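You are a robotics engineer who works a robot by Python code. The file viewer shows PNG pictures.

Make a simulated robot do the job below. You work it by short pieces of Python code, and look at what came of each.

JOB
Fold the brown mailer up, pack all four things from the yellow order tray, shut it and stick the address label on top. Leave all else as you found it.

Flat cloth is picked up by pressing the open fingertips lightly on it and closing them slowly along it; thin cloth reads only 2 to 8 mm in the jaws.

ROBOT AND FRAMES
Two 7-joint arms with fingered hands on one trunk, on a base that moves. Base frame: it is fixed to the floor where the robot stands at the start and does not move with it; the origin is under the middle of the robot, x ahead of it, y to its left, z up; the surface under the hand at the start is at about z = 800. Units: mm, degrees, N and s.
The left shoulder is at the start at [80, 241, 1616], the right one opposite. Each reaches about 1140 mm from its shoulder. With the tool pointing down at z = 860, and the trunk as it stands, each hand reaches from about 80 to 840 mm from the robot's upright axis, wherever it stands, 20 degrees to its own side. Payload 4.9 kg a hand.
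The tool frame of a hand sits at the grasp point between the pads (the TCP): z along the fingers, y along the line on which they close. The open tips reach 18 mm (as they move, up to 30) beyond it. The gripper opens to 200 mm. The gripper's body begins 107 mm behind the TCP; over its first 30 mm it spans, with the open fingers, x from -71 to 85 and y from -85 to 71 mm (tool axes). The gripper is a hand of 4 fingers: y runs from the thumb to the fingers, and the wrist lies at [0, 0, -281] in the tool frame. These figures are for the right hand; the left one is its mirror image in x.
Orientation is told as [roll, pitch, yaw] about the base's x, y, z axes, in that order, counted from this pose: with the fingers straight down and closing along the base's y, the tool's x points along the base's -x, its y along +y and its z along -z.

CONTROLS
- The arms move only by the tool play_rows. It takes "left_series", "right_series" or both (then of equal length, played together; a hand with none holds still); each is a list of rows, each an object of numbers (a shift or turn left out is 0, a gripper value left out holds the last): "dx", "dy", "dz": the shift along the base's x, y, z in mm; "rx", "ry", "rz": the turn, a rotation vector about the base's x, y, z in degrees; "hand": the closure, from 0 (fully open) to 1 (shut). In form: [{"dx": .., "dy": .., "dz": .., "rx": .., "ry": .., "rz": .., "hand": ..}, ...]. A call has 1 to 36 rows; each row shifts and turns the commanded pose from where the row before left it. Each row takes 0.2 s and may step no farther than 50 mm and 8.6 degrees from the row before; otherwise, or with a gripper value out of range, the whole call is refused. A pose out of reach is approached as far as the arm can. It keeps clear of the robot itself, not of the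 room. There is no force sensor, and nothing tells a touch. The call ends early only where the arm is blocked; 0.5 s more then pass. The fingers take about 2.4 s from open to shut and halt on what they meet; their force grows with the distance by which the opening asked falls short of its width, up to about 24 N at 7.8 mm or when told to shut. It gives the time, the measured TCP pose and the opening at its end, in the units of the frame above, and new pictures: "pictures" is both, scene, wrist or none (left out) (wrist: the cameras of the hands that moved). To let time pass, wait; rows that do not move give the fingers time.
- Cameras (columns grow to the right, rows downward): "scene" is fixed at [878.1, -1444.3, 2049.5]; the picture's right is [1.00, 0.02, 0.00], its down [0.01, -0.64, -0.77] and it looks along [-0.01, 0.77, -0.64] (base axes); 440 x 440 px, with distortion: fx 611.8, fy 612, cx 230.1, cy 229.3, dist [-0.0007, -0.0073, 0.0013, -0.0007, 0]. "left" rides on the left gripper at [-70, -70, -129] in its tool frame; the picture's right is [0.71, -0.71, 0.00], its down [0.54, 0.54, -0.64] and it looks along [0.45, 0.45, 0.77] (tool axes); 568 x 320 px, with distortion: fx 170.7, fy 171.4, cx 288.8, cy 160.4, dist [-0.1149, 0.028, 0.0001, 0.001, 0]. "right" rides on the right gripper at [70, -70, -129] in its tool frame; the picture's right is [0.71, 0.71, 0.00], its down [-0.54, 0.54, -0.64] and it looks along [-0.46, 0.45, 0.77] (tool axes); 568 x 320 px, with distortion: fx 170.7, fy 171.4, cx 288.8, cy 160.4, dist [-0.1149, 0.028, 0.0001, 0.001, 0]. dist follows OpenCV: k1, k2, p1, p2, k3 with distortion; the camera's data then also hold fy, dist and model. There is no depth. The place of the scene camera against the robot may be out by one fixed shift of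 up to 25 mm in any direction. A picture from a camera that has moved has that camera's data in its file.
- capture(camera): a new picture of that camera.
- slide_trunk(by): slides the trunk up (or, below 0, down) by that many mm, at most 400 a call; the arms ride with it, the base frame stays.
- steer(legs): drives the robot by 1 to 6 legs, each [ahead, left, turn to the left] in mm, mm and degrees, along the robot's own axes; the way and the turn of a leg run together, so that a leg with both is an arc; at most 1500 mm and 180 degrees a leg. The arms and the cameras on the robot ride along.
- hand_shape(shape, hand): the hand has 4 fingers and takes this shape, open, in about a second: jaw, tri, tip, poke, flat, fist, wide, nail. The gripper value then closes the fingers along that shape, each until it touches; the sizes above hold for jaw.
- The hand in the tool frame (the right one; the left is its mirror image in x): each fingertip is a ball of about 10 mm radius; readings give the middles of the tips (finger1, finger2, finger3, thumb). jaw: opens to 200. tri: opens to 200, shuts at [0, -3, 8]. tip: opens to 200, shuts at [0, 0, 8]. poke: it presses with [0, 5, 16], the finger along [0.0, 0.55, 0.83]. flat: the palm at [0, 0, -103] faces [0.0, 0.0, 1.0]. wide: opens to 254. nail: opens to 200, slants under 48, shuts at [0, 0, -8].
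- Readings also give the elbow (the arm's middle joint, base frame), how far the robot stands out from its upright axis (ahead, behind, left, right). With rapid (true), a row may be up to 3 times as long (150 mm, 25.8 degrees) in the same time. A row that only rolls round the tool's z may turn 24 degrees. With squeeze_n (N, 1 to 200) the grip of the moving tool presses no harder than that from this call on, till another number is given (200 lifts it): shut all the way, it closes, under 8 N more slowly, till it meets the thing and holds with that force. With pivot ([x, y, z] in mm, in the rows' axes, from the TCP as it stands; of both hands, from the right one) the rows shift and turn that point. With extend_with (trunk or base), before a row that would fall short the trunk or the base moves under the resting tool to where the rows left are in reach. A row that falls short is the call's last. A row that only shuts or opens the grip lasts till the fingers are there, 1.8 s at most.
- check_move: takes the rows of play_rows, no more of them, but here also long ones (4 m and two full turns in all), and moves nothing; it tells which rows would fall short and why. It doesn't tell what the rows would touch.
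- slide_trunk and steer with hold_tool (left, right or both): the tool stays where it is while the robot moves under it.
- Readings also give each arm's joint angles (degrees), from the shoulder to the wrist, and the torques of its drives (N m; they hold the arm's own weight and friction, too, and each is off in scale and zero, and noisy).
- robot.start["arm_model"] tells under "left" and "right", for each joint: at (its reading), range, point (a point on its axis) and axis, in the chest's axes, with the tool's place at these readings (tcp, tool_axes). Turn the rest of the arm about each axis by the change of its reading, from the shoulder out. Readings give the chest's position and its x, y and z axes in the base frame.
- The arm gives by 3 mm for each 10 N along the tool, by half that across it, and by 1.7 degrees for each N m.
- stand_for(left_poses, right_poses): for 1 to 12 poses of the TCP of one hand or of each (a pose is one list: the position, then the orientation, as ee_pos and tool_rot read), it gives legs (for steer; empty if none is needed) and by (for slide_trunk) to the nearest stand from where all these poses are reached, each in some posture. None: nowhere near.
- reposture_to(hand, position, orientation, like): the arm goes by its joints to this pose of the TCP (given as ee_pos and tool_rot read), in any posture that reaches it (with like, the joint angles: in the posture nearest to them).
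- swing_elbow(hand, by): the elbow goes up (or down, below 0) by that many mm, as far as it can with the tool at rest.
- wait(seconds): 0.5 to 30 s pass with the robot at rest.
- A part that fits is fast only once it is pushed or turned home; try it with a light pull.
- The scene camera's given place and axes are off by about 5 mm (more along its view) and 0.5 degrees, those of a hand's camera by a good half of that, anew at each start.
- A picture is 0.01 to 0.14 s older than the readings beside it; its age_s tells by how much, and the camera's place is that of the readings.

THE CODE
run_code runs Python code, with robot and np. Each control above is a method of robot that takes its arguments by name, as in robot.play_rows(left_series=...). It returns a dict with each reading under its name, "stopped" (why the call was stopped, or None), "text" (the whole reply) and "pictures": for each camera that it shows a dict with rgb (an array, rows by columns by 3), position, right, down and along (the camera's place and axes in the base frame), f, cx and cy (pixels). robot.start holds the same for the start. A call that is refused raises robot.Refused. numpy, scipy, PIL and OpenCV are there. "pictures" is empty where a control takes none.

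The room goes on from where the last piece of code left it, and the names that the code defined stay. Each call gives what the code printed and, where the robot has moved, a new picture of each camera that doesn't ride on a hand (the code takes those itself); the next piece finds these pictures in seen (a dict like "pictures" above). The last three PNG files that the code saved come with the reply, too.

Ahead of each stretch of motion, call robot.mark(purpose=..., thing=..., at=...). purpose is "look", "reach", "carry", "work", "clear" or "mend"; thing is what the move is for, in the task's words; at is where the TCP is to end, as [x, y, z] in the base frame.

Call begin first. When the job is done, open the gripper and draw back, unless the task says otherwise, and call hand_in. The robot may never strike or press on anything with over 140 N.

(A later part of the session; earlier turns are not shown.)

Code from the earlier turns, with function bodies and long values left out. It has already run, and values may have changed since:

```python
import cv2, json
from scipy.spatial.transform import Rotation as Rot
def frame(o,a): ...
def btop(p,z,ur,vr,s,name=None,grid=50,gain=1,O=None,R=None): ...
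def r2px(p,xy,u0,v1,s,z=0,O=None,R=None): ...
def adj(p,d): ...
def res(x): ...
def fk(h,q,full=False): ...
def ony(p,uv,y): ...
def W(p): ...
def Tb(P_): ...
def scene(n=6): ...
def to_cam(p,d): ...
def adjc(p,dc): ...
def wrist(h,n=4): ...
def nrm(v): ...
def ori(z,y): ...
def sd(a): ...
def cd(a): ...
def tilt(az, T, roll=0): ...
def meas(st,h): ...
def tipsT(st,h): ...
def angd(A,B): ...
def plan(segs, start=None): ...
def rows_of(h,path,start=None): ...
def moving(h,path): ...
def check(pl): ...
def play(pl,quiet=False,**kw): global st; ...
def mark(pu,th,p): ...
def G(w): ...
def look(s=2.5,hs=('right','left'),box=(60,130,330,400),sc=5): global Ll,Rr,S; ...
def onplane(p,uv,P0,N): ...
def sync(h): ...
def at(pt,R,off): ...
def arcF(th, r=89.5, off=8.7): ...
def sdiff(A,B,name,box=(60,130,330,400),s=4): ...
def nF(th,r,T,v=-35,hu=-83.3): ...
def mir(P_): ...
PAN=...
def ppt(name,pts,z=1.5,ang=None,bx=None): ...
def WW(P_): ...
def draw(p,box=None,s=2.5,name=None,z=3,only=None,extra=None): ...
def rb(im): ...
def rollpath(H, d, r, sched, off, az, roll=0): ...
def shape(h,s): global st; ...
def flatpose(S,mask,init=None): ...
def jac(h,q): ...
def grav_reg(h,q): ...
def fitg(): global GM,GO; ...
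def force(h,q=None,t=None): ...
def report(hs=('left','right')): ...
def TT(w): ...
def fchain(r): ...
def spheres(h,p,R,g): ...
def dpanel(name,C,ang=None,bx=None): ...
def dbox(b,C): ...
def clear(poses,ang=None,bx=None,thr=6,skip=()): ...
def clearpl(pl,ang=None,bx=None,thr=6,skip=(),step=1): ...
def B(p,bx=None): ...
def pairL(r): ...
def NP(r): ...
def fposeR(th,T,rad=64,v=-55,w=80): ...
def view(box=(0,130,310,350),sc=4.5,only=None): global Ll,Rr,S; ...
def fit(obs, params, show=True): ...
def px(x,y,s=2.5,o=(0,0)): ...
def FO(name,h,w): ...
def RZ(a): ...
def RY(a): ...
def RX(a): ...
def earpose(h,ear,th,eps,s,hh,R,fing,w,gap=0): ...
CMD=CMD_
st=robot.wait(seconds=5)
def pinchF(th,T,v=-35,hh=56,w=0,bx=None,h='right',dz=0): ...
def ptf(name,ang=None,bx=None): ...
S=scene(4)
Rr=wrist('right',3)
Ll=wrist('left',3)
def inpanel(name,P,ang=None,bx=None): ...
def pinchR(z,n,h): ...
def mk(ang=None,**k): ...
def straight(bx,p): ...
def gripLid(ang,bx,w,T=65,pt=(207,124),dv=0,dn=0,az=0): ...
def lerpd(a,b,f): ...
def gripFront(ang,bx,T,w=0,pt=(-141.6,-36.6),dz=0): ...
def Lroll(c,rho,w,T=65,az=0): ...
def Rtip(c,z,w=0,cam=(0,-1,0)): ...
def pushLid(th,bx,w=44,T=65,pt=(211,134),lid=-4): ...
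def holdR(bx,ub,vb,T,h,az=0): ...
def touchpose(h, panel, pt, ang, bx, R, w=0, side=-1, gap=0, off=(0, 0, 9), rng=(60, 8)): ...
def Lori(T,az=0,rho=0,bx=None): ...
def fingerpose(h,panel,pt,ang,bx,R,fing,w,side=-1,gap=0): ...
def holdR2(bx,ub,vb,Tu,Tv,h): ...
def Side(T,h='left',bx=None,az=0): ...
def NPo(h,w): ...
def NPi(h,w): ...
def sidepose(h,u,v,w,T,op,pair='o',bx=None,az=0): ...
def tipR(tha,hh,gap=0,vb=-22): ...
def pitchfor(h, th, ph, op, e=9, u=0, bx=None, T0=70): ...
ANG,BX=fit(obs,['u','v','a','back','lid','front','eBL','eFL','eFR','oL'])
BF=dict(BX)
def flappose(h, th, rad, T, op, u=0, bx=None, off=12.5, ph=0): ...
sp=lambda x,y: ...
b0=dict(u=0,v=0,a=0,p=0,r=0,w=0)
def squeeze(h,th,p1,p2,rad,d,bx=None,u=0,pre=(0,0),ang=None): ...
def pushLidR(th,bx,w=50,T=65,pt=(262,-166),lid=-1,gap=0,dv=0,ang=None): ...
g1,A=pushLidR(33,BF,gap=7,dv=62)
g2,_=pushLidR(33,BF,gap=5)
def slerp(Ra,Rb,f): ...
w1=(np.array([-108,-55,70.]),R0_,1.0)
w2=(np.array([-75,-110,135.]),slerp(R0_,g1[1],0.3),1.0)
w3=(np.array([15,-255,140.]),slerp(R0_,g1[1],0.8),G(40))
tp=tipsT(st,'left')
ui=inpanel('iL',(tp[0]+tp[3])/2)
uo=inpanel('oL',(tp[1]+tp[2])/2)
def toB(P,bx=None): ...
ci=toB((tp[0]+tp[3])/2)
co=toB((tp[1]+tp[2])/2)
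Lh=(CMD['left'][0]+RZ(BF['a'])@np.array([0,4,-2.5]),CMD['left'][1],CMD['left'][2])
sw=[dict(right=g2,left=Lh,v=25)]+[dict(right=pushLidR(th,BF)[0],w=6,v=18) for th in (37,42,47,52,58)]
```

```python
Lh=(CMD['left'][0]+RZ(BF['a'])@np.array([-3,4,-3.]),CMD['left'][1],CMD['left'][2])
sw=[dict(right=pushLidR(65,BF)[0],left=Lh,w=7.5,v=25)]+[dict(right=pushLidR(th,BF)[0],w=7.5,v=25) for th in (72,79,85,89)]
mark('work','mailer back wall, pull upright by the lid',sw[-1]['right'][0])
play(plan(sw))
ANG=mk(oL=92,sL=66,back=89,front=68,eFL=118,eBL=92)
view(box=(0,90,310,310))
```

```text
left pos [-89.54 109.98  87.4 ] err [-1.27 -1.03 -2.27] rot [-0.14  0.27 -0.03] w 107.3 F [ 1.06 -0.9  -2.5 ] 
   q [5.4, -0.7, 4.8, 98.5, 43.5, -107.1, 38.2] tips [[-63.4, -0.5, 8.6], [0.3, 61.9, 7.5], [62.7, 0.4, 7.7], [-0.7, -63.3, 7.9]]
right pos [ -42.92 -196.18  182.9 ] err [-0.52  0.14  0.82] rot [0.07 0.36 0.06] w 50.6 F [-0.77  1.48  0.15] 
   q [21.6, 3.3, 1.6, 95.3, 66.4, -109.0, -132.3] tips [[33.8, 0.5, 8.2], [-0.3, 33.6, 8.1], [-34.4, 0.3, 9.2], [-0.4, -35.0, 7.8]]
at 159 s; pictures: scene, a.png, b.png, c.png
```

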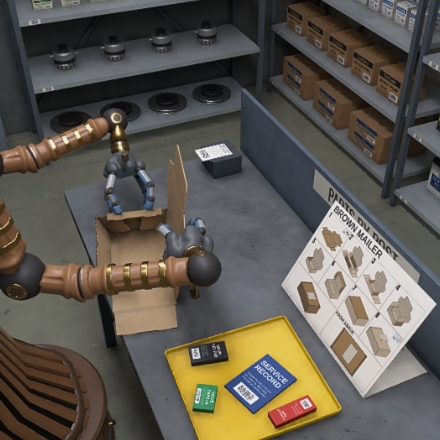

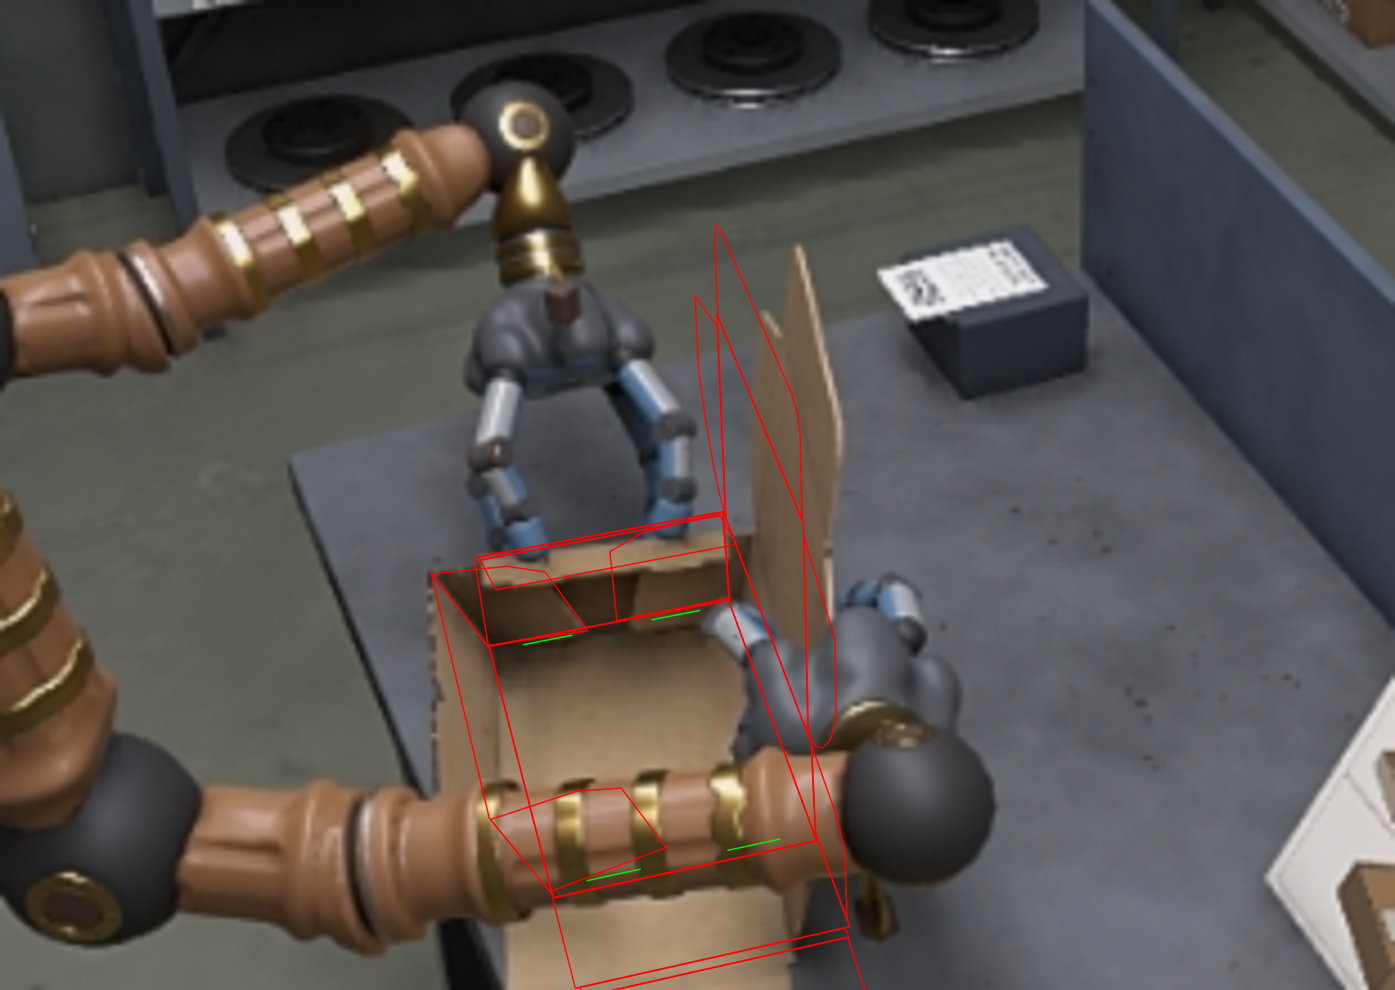

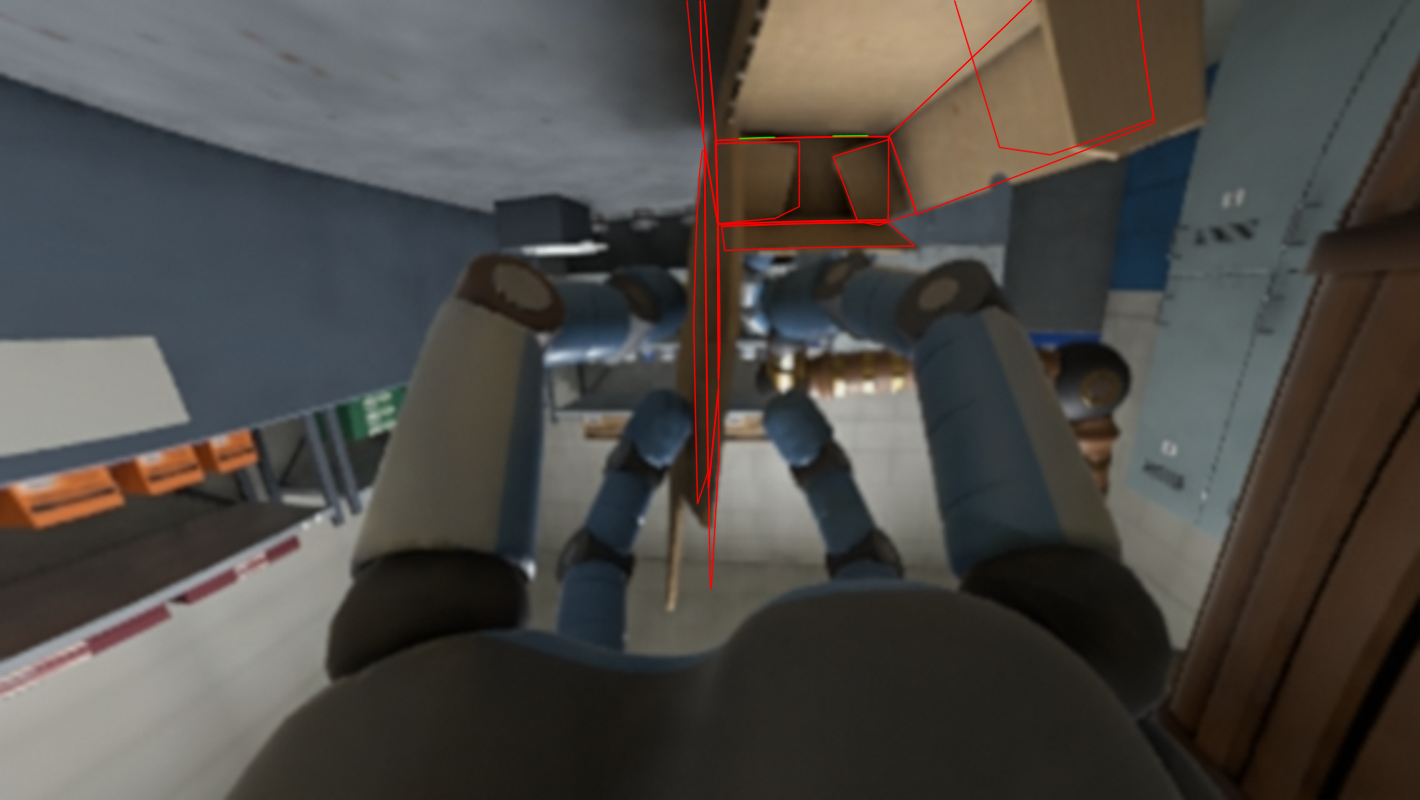

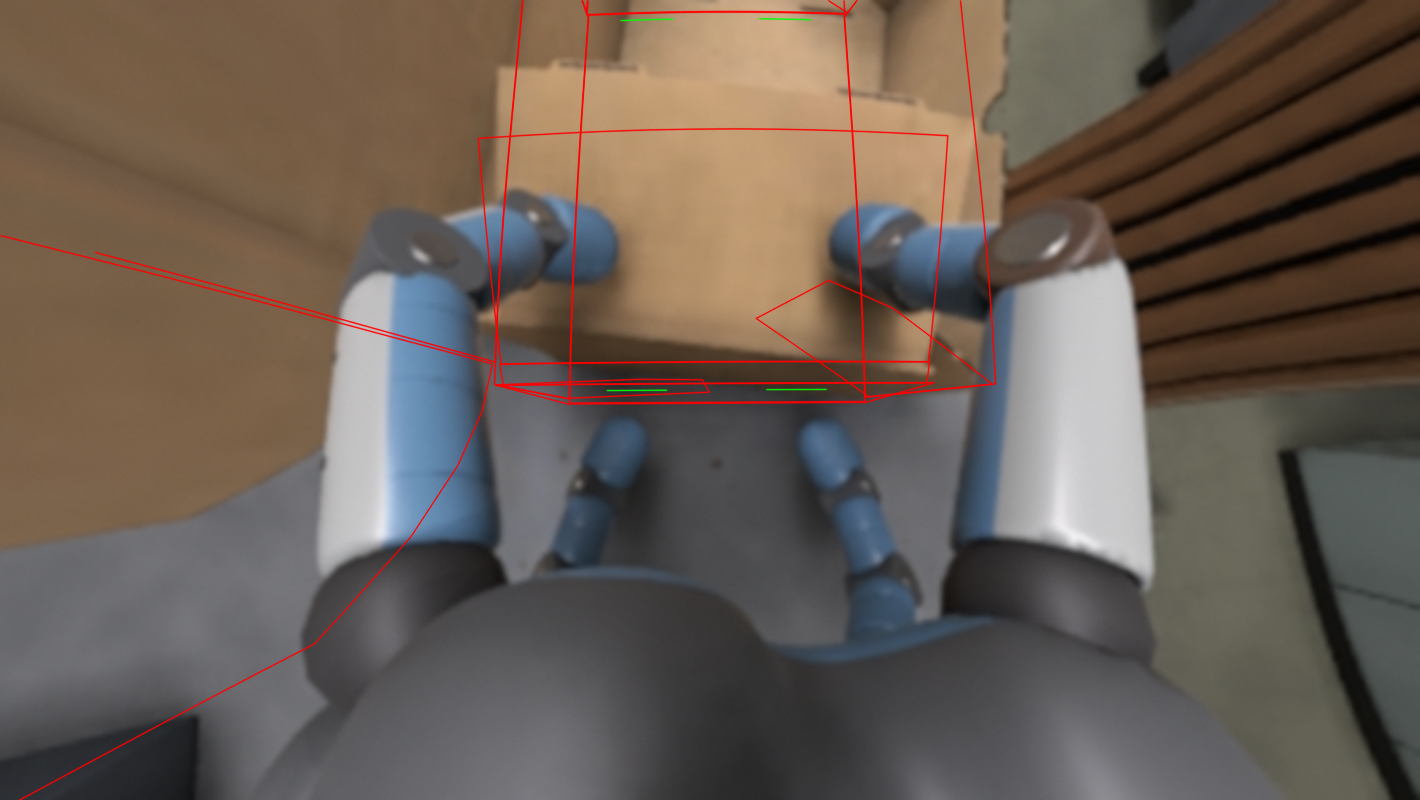

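```python
obs=[(Ll,'iL',(81,301),px(498,69)),(Ll,'iL',(-81,301),px(973,116)),(Ll,'oL',(-87,212.5),px(932,371)),(Ll,'base',(-46,-124.5),px(826,12)),
(S,'dL',(305,194),sp(768,312)),(S,'eBL',(90,210),sp(635,631)),(S,'eFL',(-90,210),sp(583,632)),(S,'front',(-168.5,128),sp(431,573)),(S,'iL',(-81,301),sp(484,585)),(S,'iR',((81,-221),(81,-301)),sp(792,970)),(S,'iR',((-83,-221),(-81,-301)),sp(508,970)),
(Rr,'eFL',(-90,210),px(833,158)),(Rr,'eBL',(90,210),px(797,147)),(Rr,'base',(-86.5,128),px(891,137)),(Rr,'front',(-168.5,-128),px(1203,122)),(Rr,'dR',(305,-194),px(676,500))]
ANG,BX=fit(obs,['u','v','a','back','lid','front','eBL','eFL','oL','sL'])
BF=dict(BX)
view(box=(0,90,310,310))
tp=tipsT(st,'left')
for i in range(4): print(i,toB(tp[i]).round(1),inpanel('iL' if i in(0,3) else 'oL',tp[i]).round(1))
```

```text
{'u': np.float64(-114.6), 'v': np.float64(-20.3), 'a': np.float64(-12.6), 'back': np.float64(66.2), 'lid': np.float64(18.4), 'front': np.float64(66.8), 'eBL': np.float64(120.7), 'eFL': np.float64(115.1), 'oL': np.float64(98.0), 'sL': np.float64(55.5)} res [ 1.   0.8 -0.3  0.5  1.5 -1.5 -0.8  0.5  0.4  1.9 -0.9  0.2  0.8 -0.   0.3  0.2 -1.6 -1.8  0.8 -0.2 -0.   1.4  0.1  0.5 -0.3  0.6  0.6 -0.2  2.3
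  0.1  0.2  0.7  2.4 -0.4 -1.9 -0.4 -0.5 -1.2  0.4 -0.  -1.   3.6 -0.8 -0.4]
0 [ 44.3  98.7 112. ] [ 44.3 244.5 -15.9]
1 [ 36.3 163.7  51.5] [ 36.3 175.9 -37.9]
2 [-50.8 154.9  51.3] [-50.8 177.  -29.2]
3 [-44.   89.9 113. ] [-44.  252.8 -12.9]
at 159 s; pictures: a.png, b.png, c.png
```

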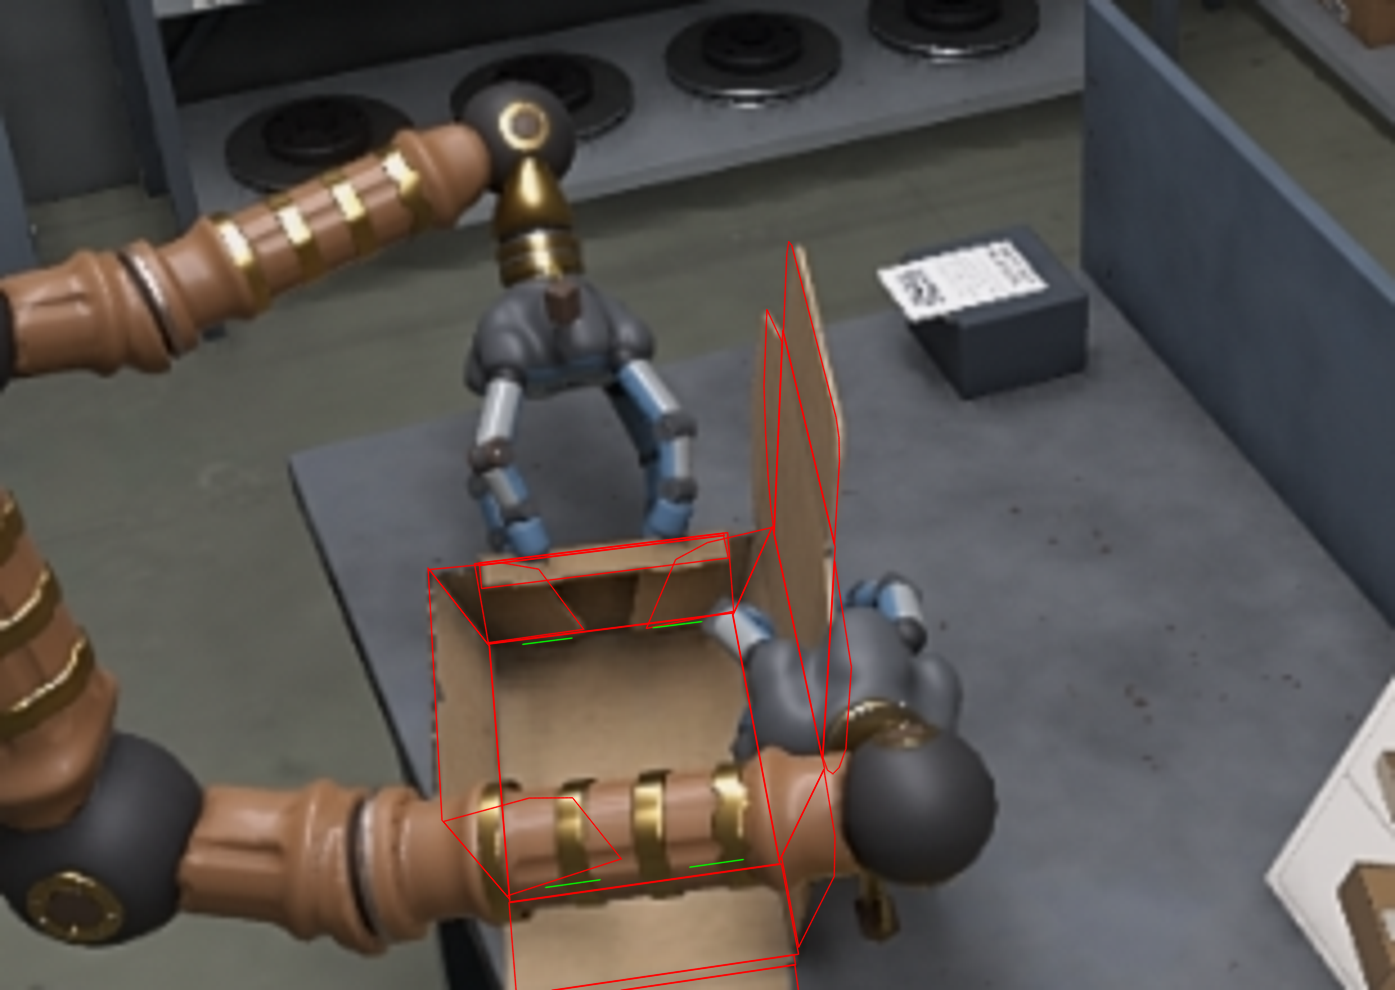

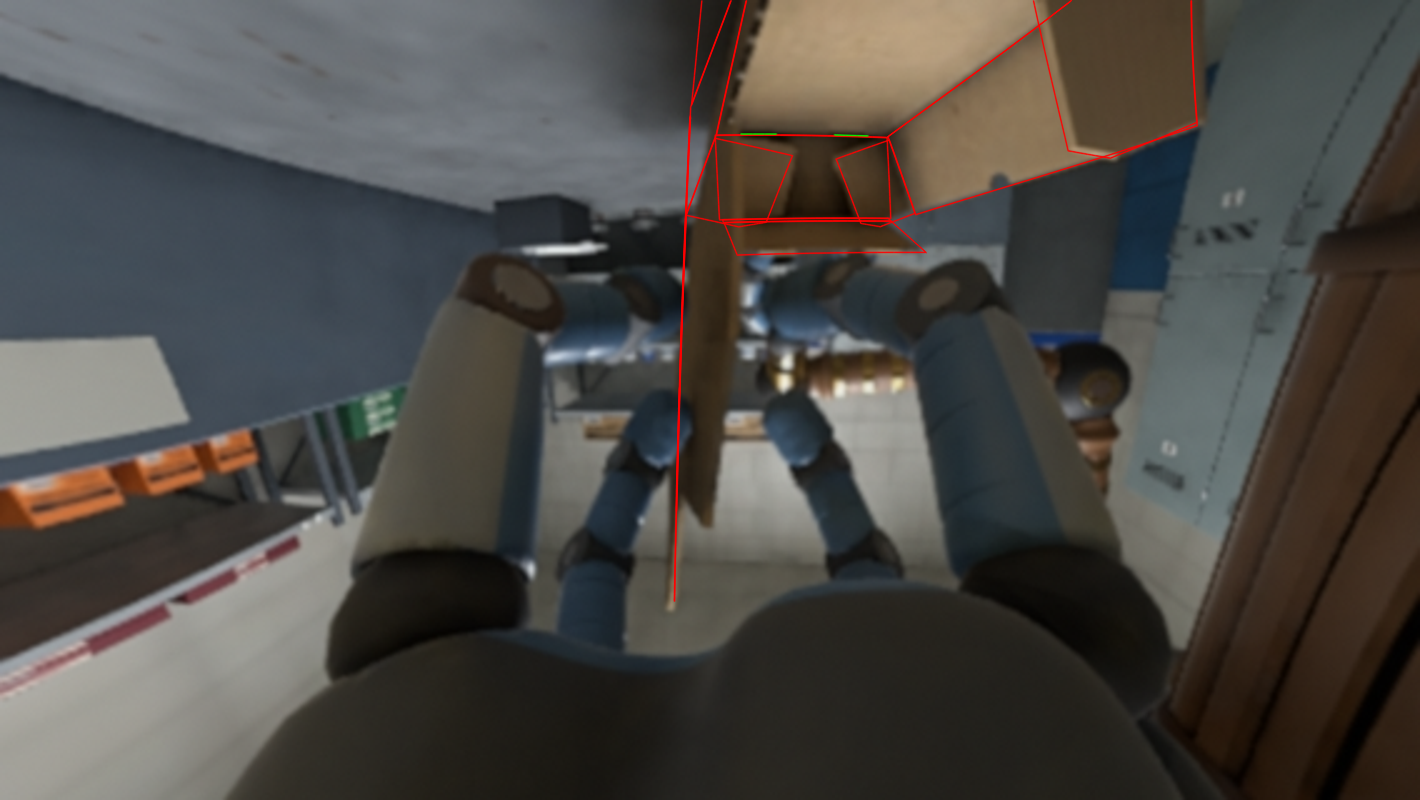

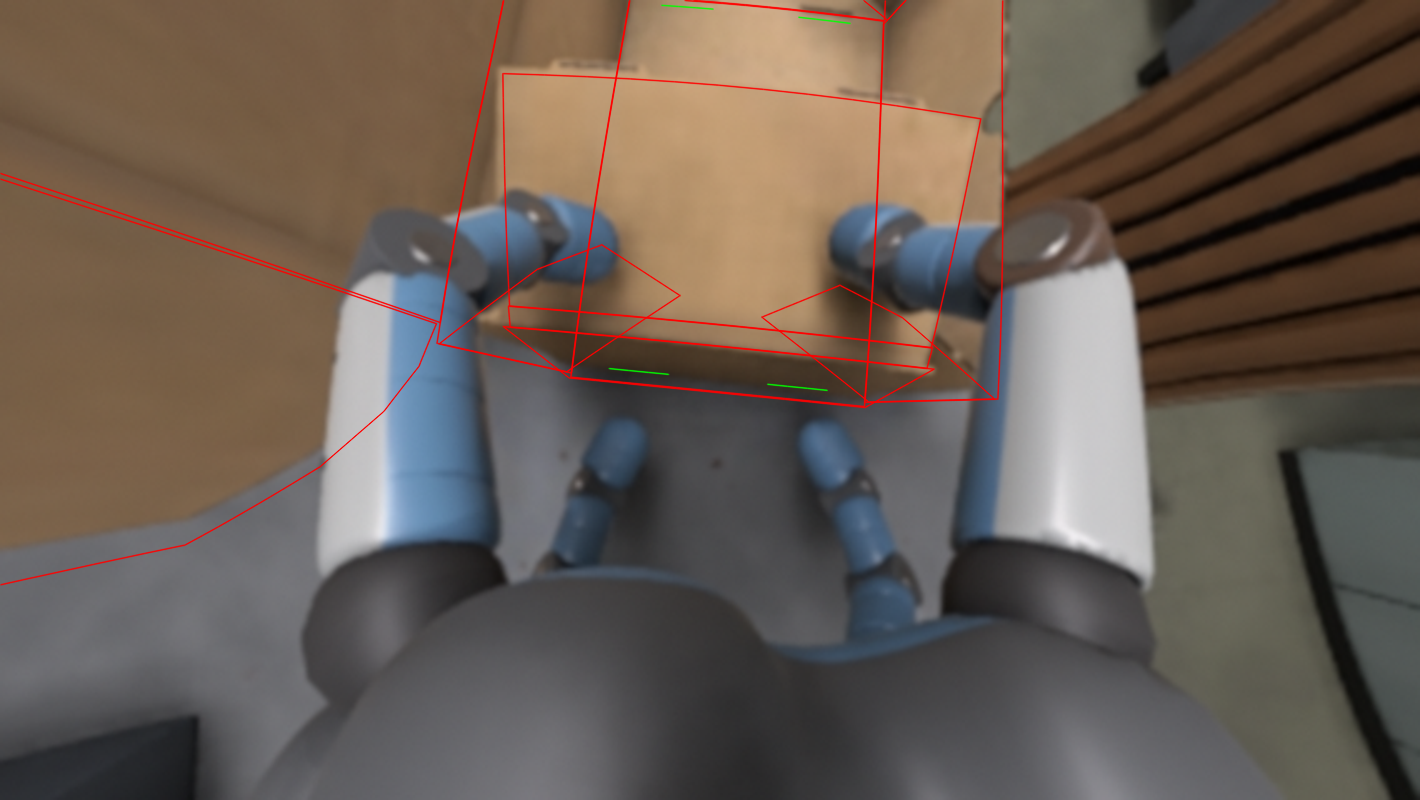

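```python
ANG['lid']=1
obs2=obs[:-1]+[(Rr,'dR',(305,-194),px(710,526)),(Rr,'tuck',(405,-112),px(672,608)),(S,'back',(168,124),sp(753,535))]
ANG,BX=fit(obs2,['u','v','a','back','front','eBL','eFL','oL','sL','dR']); BF=dict(BX)
print([fchain(r).round(0).tolist() for r in (13,35,70,110)])
from scipy.optimize import minimize, differential_evolution
Aup=mk(back=91,front=91,lid=0,dR=0,oL=90,sL=75,eBL=90,eFL=90,eFR=86)
def clamp_pose(x,k):
    T,az,ro,r,hf,vf=x
    z=RZ(az)@np.array([0,sd(T),-cd(T)]); y0=nrm(np.array([1.,0,0])-z*z[0]); y=Rot.from_rotvec(np.radians(ro)*z).as_matrix()@y0
    R=np.c_[np.cross(y,z),y,z]@RZ(90*k)
    c=np.array([-86.5-12,vf,hf]); p=c+y*r-z*8
    return p,R,G(2*(r-10)),c+2*r*y
def cost(x,k=0,show=False):
    p,R,g,cb=clamp_pose(x,k); C,r,nm=spheres('right',p,R,g); nm=np.array(nm)
    pen=(cb[0]-97)**2
    loc=inpanel('dR',cb,Aup,b0); din=-dpanel('dR',np.array([ppt('dR',[loc[:2]],1.5,Aup,b0)[0]]),Aup,b0)[0]
    poly=np.array([(86,0),(86,-128),(168,-128)]+PAN['dR'][3][1:]+[(336,0)],np.float32)
    din=cv2.pointPolygonTest(poly,(float(loc[0]),float(loc[1])),True)
    m=[din-2,(x[5]+128)-2]
    far=np.array([not(n.endswith('tip') or n.endswith('2')) for n in nm]); out={}
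    for kx in ('front','back','lid','dR','eBR','tuck'):
        out[kx]=(dpanel(kx,C[far],Aup,b0)-r[far]).min()
    out['floor']=(C[:,2]-r).min()-3
    mm=min(min(m),*[v+6 for v in out.values()])
    if show: print(np.round(x,1),cb.round(0),np.round(m,1),{k:round(v,1) for k,v in out.items()},(dpanel('eFR',C,Aup,b0)-r).min().round(1))
    return pen-mm
res=differential_evolution(cost,[(20,90),(-30,30),(-40,40),(95,110),(55,74),(-118,-60)],maxiter=60,popsize=15,seed=1,tol=1e-3,polish=False)
cost(res.x,show=True); print(res.fun)
```

```text
{'u': np.float64(-114.8), 'v': np.float64(-24.3), 'a': np.float64(-13.4), 'back': np.float64(78.8), 'front': np.float64(66.6), 'eBL': np.float64(107.5), 'eFL': np.float64(114.6), 'oL': np.float64(95.4), 'sL': np.float64(58.5), 'dR': np.float64(2.0)} res [ 0.   0.3 -0.3  0.7  0.6 -1.  -0.6 -1.2  0.4  0.9 -0.4  0.1  1.   0.3  0.9  0.1  0.8  0.9  0.1 -0.5 -0.5  0.9 -0.1 -0.  -0.3  0.3  0.3 -1.   1.7
 -0.2  0.1  0.4 -0.8  0.2  0.8 -0.8 -0.6 -1.5  0.   0.2  0.4  1.1 -0.1 -0.1  0.   0.4 -0.5  1.2 -0.2  0.2]
[[[55.0, -120.0], [66.0, -45.0], [34.0, -8.0], [13.0, 8.0]], [[55.0, -120.0], [79.0, -48.0], [51.0, -11.0], [35.0, 8.0]], [[55.0, -120.0], [92.0, -53.0], [77.0, -15.0], [70.0, 8.0]], [[55.0, -120.0], [95.0, -54.0], [105.0, -16.0], [110.0, 8.0]]]
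[ 25.4 -14.1  -0.4  98.3  66.  -91.1] [ 97. -98.  85.] [27.6 34.9] {'front': np.float64(3.2), 'back': np.float64(13.7), 'lid': np.float64(-7.3), 'dR': np.float64(-9.1), 'eBR': np.float64(21.4), 'tuck': np.float64(45.7), 'floor': np.float64(21.1)} 19.1
3.1002369369750107
at 159 s; pictures: none, as the robot has not moved
```

```python
polyB=np.array([(86,100),(86,-210),(152,-210),(163,-186),(167,-128),(168,-121)]+PAN['dR'][3][1:]+[(336,-119),(414,-116),(414,100)],np.float32)
polyB2=np.array([(86,100),(86,-128),(168,-128),(168,-121)]+PAN['dR'][3][1:]+[(336,-119),(414,-116),(414,100)],np.float32)
polyF=np.array([(-86.5,100),(-86.5,-128),(-168.5,-128),(-168.5,100)],np.float32)
def sdist(poly,q): return cv2.pointPolygonTest(poly,(float(q[0]),float(q[1])),True)
def cost(x,k=0,show=False,pb=polyB):
    p,R,g,cb=clamp_pose(x,k); C,r,nm=spheres('right',p,R,g); nm=np.array(nm)
    pen=0.5*(cb[0]-97)**2
    loc=inpanel('back',cb,Aup,b0); m={'rear in':sdist(polyB2,loc[:2])-3,'front in':x[5]+128-3}
    far=np.array([not(n in('f2tip','thtip','f22','th2')) for n in nm])
    for nme,pn,poly in (('B','back',pb),('F','front',polyF)):
        Lc=inpanel(pn,C[far],Aup,b0); best=99
        for q,rr in zip(Lc,r[far]):
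            dz=abs(q[2]-1.5)-1.5; s=-sdist(poly,q[:2])
            d=(np.hypot(max(dz,0),s) if s>0 else (dz if dz>=rr*0.8 else s))-rr
            best=min(best,d)
        m[nme]=best+3
    m['floor']=(C[:,2]-r).min()-3
    if show: print(np.round(x,1),cb.round(0),{k:round(v,1) for k,v in m.items()},(dpanel('eFR',C,Aup,b0)-r).min().round(1))
    return pen-min(m.values())-0.05*sum(min(v,20) for v in m.values())
for pb in (polyB,polyB2):
    res=differential_evolution(lambda x:cost(x,pb=pb),[(20,90),(-30,30),(-40,40),(95,110),(55,74),(-122,-60)],maxiter=50,popsize=12,seed=2,tol=1e-3,polish=False)
    cost(res.x,show=True,pb=pb)
```

```text
[  34.7    3.     8.1   98.6   73.9 -109.7] [  97. -129.   53.] {'rear in': -4.4, 'front in': np.float64(15.3), 'B': np.float64(-5.4), 'F': np.float64(6.2), 'floor': np.float64(-5.1)} 4.6
[  63.7  -26.3   -7.3  107.3   70.7 -115. ] [  97. -176.  135.] {'rear in': 1.6, 'front in': np.float64(10.0), 'B': np.float64(-1.1), 'F': np.float64(11.6), 'floor': np.float64(-1.2)} 5.5
at 159 s; pictures: none, as the robot has not moved
```

```python
def palmgap(h,pose,panel,ang,bx):
    V=ppt(panel,PAN[panel][3],1.5,ang,bx); E=np.concatenate([np.linspace(a,b,10) for a,b in zip(V,np.roll(V,-1,0))])
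    Lc=(E-pose[0])@pose[1]; ok=np.hypot(Lc[:,0],Lc[:,1])<62
    return (Lc[ok,2]+103).min() if ok.any() else 99
for pt in ((262,-166),(255,-120),(250,-112),(250,-105)):
    p,A=pushLidR(79,BF,pt=pt,lid=1); print(pt,round(palmgap('right',p,'dR',A,BF),1),p[0].round(0),clear({'right':p},A,BF,thr=3))
pq,Aq,T,op=squeeze('left',91,73,0,56,72,BF,u=-6,pre=(0,2)); print(T,op,pq[0],CMD['left'][0])
print(clear({'left':pq},mk(Aq,back=90,lid=0),BF,thr=8))
```

```text
(262, -166) 66.2 [ -51. -215.  180.] ['r:f3tip-dR 1']
(255, -120) 21.6 [ -42. -170.  173.] ['r:f3tip-lid 0', 'r:thtip-dR 1']
(250, -112) 12.3 [ -41. -162.  168.] ['r:f3tip-lid 0', 'r:thtip-dR 0']
(250, -105) 5.9 [ -39. -155.  168.] ['r:f3tip-lid 0', 'r:thtip-dR 2']
34.75584728545953 115.80780341684124 [-95.39  82.8   93.65] [-88.27 111.01  89.67]
['l:f2tip-oL 2', 'l:f1tip-iL 0']
at 159 s; pictures: none, as the robot has not moved
```

```python
pr,_=pushLidR(79,BF,pt=(250,-99),lid=1)
mark('work','mailer, steady it by the lid',pr[0])
play(plan([dict(right=pr,v=25)]),quiet=True)
mark('work','mailer, left inner wall, roll over',pq[0])
play(plan([dict(left=pq,v=8)]))
ANG=mk(Aq,back=79,lid=1)
view(box=(0,90,310,310))
```

```text
left pos [-94.67  81.9   93.4 ] err [ 0.72 -0.9  -0.25] rot [-0.38 -0.21  0.29] w 116.0 F [-1.48 -2.3  -3.73] 
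   q [1.5, -0.5, 0.9, 102.5, 35.8, -108.1, 39.3] tips [[-66.5, 1.1, 8.0], [0.5, 67.2, 7.7], [66.4, 0.4, 8.3], [-0.2, -68.0, 8.1]]
right pos [ -38.09 -149.85  169.3 ] err [-0.07 -0.79  0.8 ] rot [0.36 0.14 0.41] w 51.1 F [-0.09  3.05 -0.8 ] 
   q [18.8, -2.1, -0.5, 99.3, 66.0, -98.2, -121.6] tips [[33.8, 0.5, 8.2], [-0.3, 33.6, 8.1], [-35.0, 0.0, 8.1], [-0.4, -35.0, 7.8]]
at 161 s; pictures: scene, a.png, b.png, c.png
```

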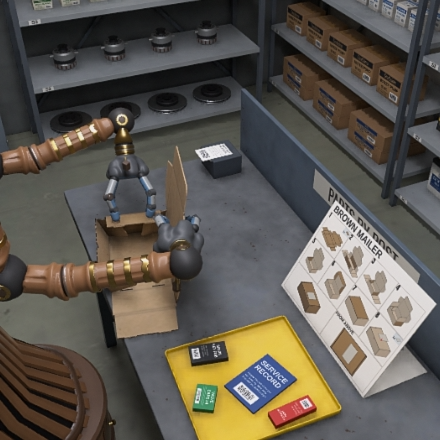

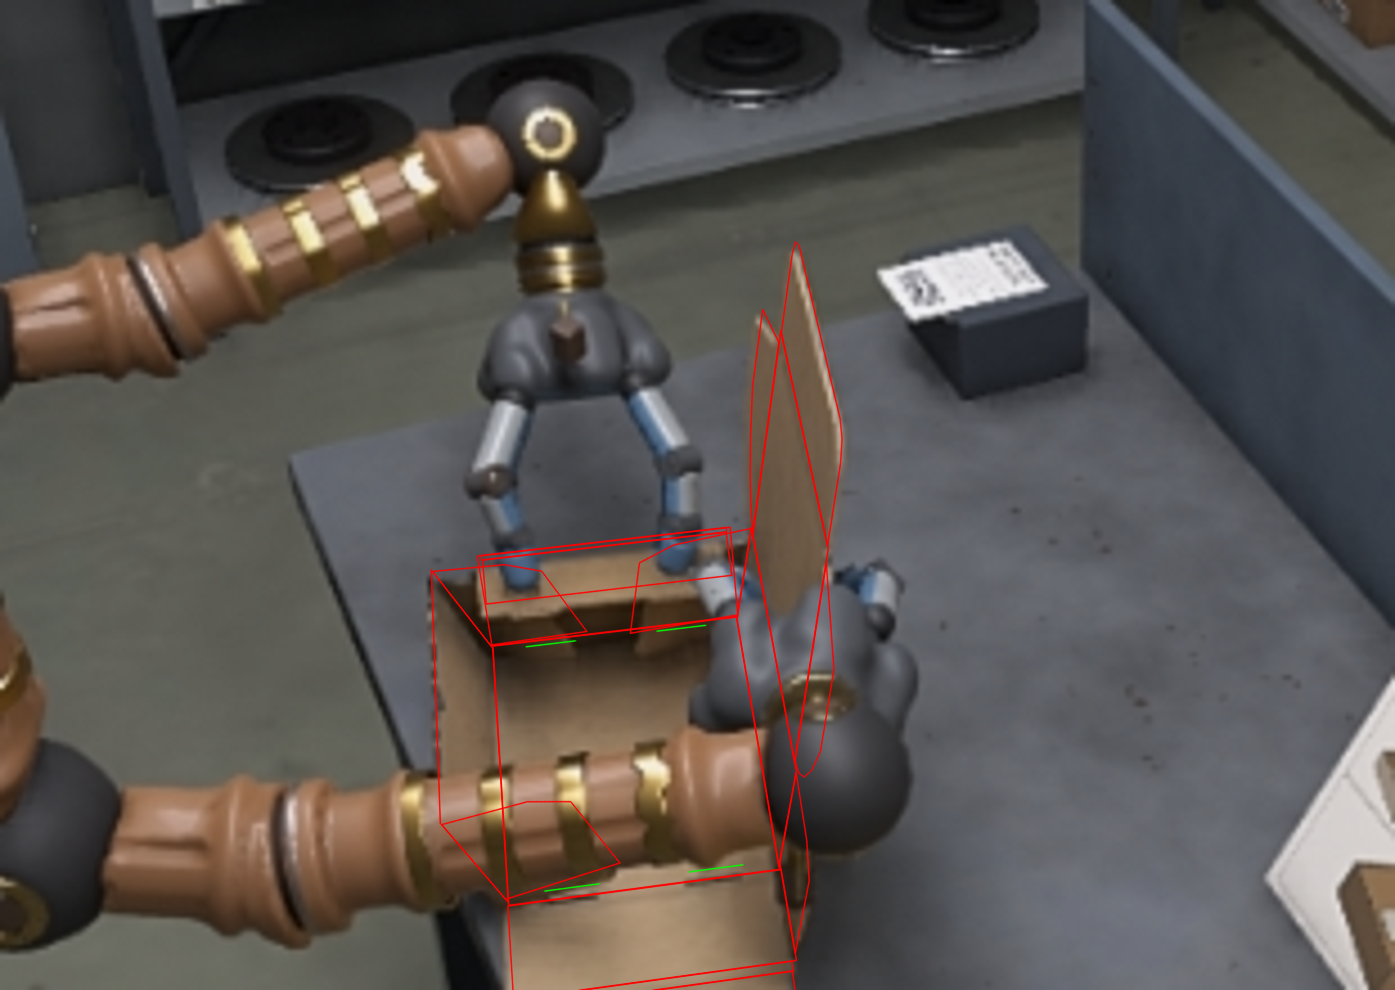

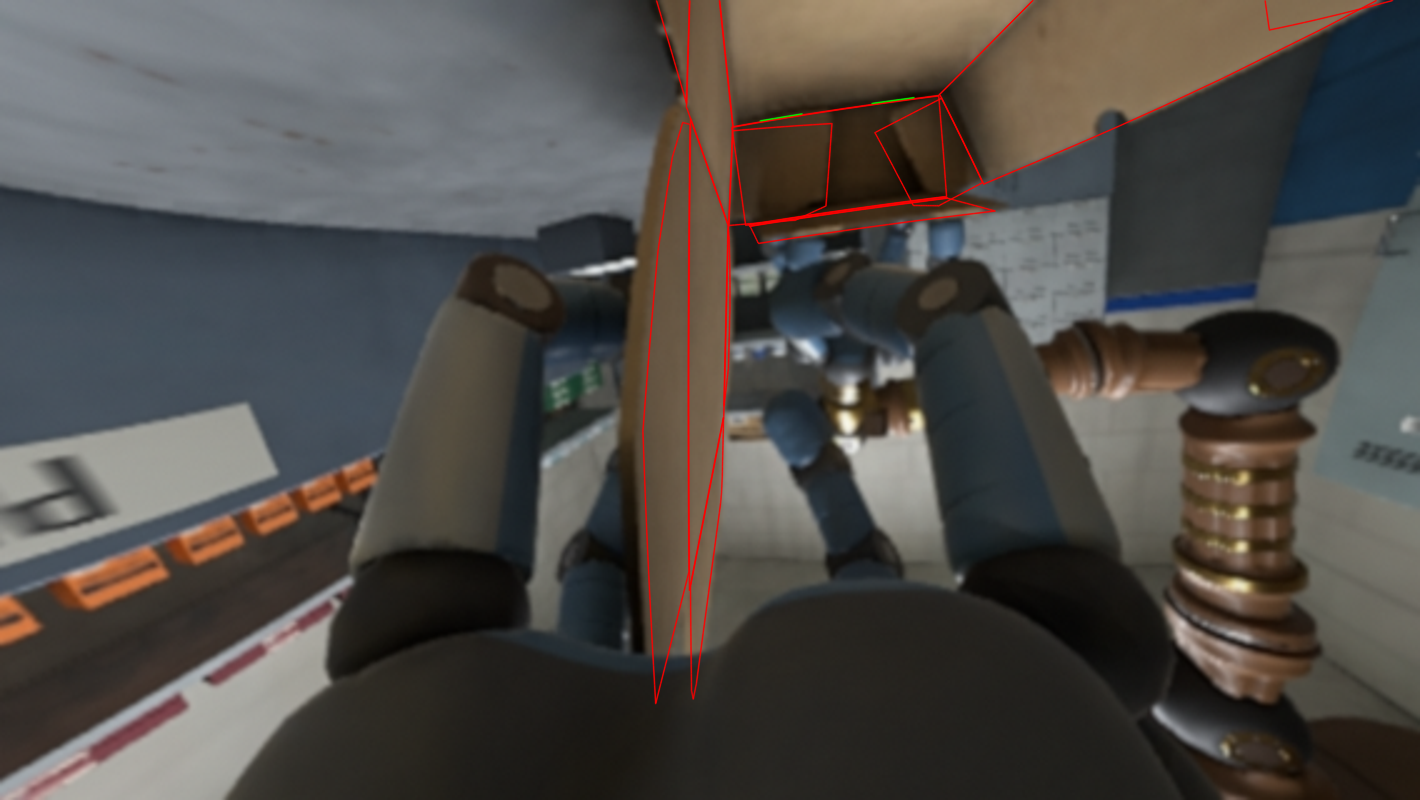

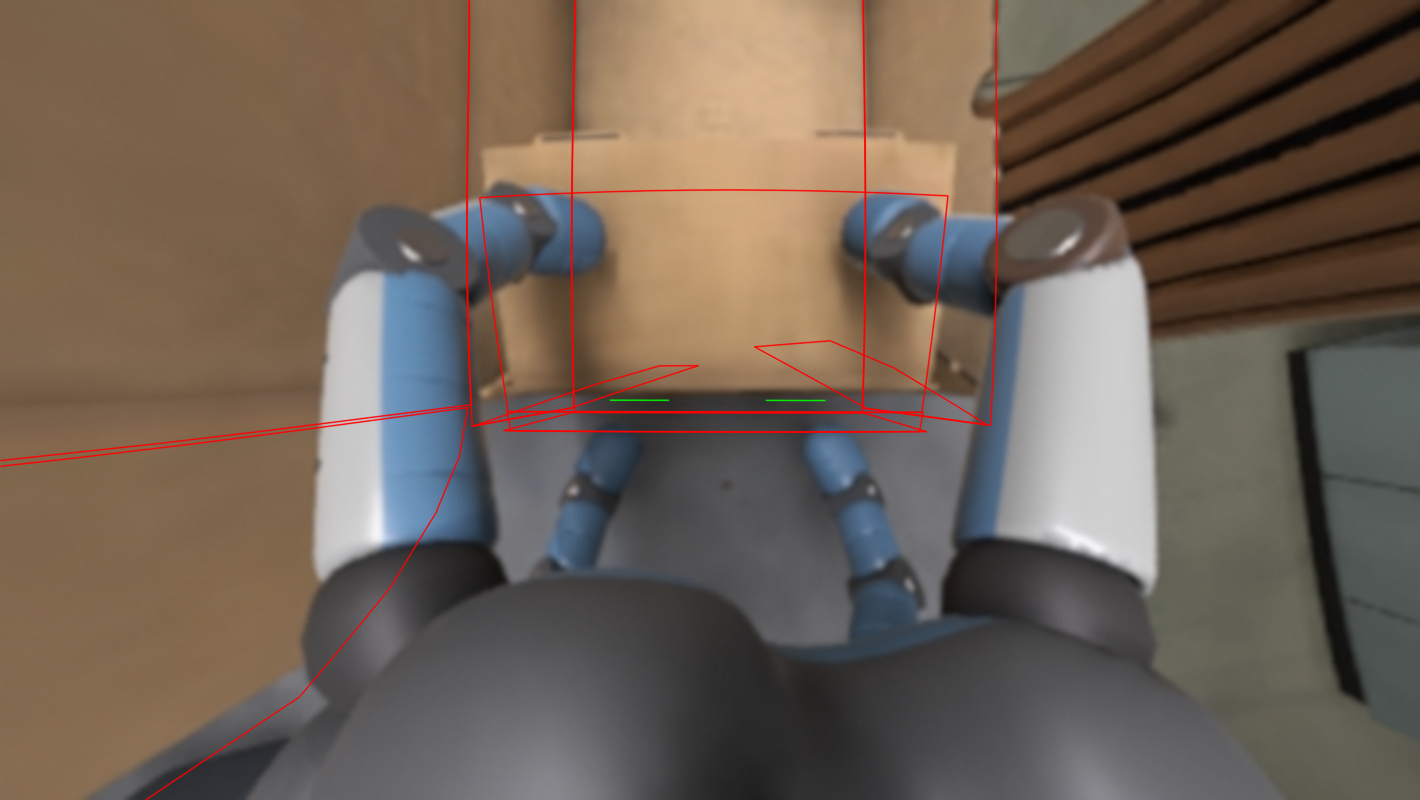

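```python
obs=[(Ll,'iL',(81,301),px(483,149)),(Ll,'iL',(-81,301),px(955,145)),(Ll,'oL',(-87,212.5),px(936,390)),
(S,'base',(46,-124.5),sp(715,876)),(S,'base',(-46,-124.5),sp(570,898)),(S,'eBL',(90,210),sp(636,652)),(S,'eFL',(-90,210),sp(575,653)),(S,'iL',(-81,301),sp(483,620)),(S,'front',(-168.5,128),sp(431,577)),(S,'dL',(305,194),sp(758,319)),
(Rr,'eFL',(-90,210),px(893,115)),(Rr,'eBL',(90,210),px(832,113)),(Rr,'base',(-86.5,128),px(945,92))]
ANG,BX=fit(obs,['u','v','a','back','front','eBL','eFL','oL','sL']); BF=dict(BX)
tp=tipsT(st,'left')
for i in range(4): print(i,toB(tp[i]).round(1),inpanel('iL' if i in(0,3) else 'oL',tp[i]).round(1))
for e in ('eFL','eBL'): print(e,ppt(e,PAN[e][3],1.5,ANG,b0).round(0).tolist(), inpanel('iL',ppt(e,PAN[e][3]))[:,2].round(1))
```

```text
{'u': np.float64(-118.7), 'v': np.float64(-30.8), 'a': np.float64(-13.0), 'back': np.float64(78.8), 'front': np.float64(67.9), 'eBL': np.float64(117.7), 'eFL': np.float64(124.3), 'oL': np.float64(97.7), 'sL': np.float64(65.0)} res [ 0.4  0.2  0.   0.2  0.  -0.2 -0.7 -0.7  0.2 -0.3  0.3  0.2  0.1  0.   0.   0.2 -0.   0.  -0.3 -0.1 -0.1  0.5 -0.   0.1  0.4  0.2  0.4  1.  -0.4
 -0.2 -0.  -0.  -0.1 -0.3  0.   0.1 -0.8 -0.   0.5]
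0 [ 45.7  72.7 113.7] [ 45.7 267.1 -14.4]
1 [ 45.4 149.9  59.8] [ 45.4 186.3 -25. ]
2 [-48.4 149.2  59.2] [-48.4 185.8 -24.2]
3 [-50.1  71.1 114.2] [-50.1 268.8 -14.5]
eFL [[-88.0, 128.0, 5.0], [-25.0, 82.0, 30.0], [-48.0, 82.0, 88.0], [-71.0, 95.0, 90.0], [-117.0, 128.0, 76.0]] [73.2 62.6  7.8  1.1  5.1]
eBL [[87.0, 128.0, 5.0], [16.0, 90.0, 20.0], [28.0, 90.0, 80.0], [51.0, 101.0, 87.0], [102.0, 128.0, 81.0]] [72.5 70.4 12.3  2.6  0.4]
at 161 s; pictures: none, as the robot has not moved
```

```python
Lh=(CMD['left'][0]+RZ(BF['a'])@np.array([0,9,-9.]),CMD['left'][1],CMD['left'][2])
print(inpanel('lid',tipsT(st,'right').mean(0)))
pr,_=pushLidR(89,BF,pt=(250,-100),lid=1); print(pr[0]-CMD['right'][0])
mark('work','mailer back wall upright, left inner wall over',pr[0])
play(plan([dict(left=Lh,right=pr,n=5)]))
ANG=mk(oL=91,sL=81,back=88,eBL=95,eFL=132)
view(box=(0,90,310,310))
```

```text
[251.45 -90.51  12.54]
[-31.54  -2.16   1.37]
left pos [-94.72  90.04  85.9 ] err [-1.35 -1.53  1.25] rot [-0.92 -0.16  0.02] w 117.5 F [  0.76   2.94 -10.33] 
   q [2.0, -0.1, 1.4, 100.9, 36.1, -108.1, 37.5] tips [[-70.3, -3.4, 7.5], [0.5, 67.2, 7.7], [66.4, 0.4, 8.3], [-0.6, -69.5, 7.5]]
right pos [ -69.93 -151.57  169.5 ] err [-0.38 -0.35 -0.37] rot [0.07 0.07 0.11] w 50.0 F [-2.31 -0.18  0.49] 
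   q [19.2, -5.7, 0.5, 103.2, 65.9, -99.6, -131.1] tips [[33.8, 0.5, 8.2], [-0.3, 33.6, 8.1], [-35.0, 0.0, 8.1], [-0.4, -35.0, 7.8]]
at 163 s; pictures: scene, a.png, b.png, c.png
```

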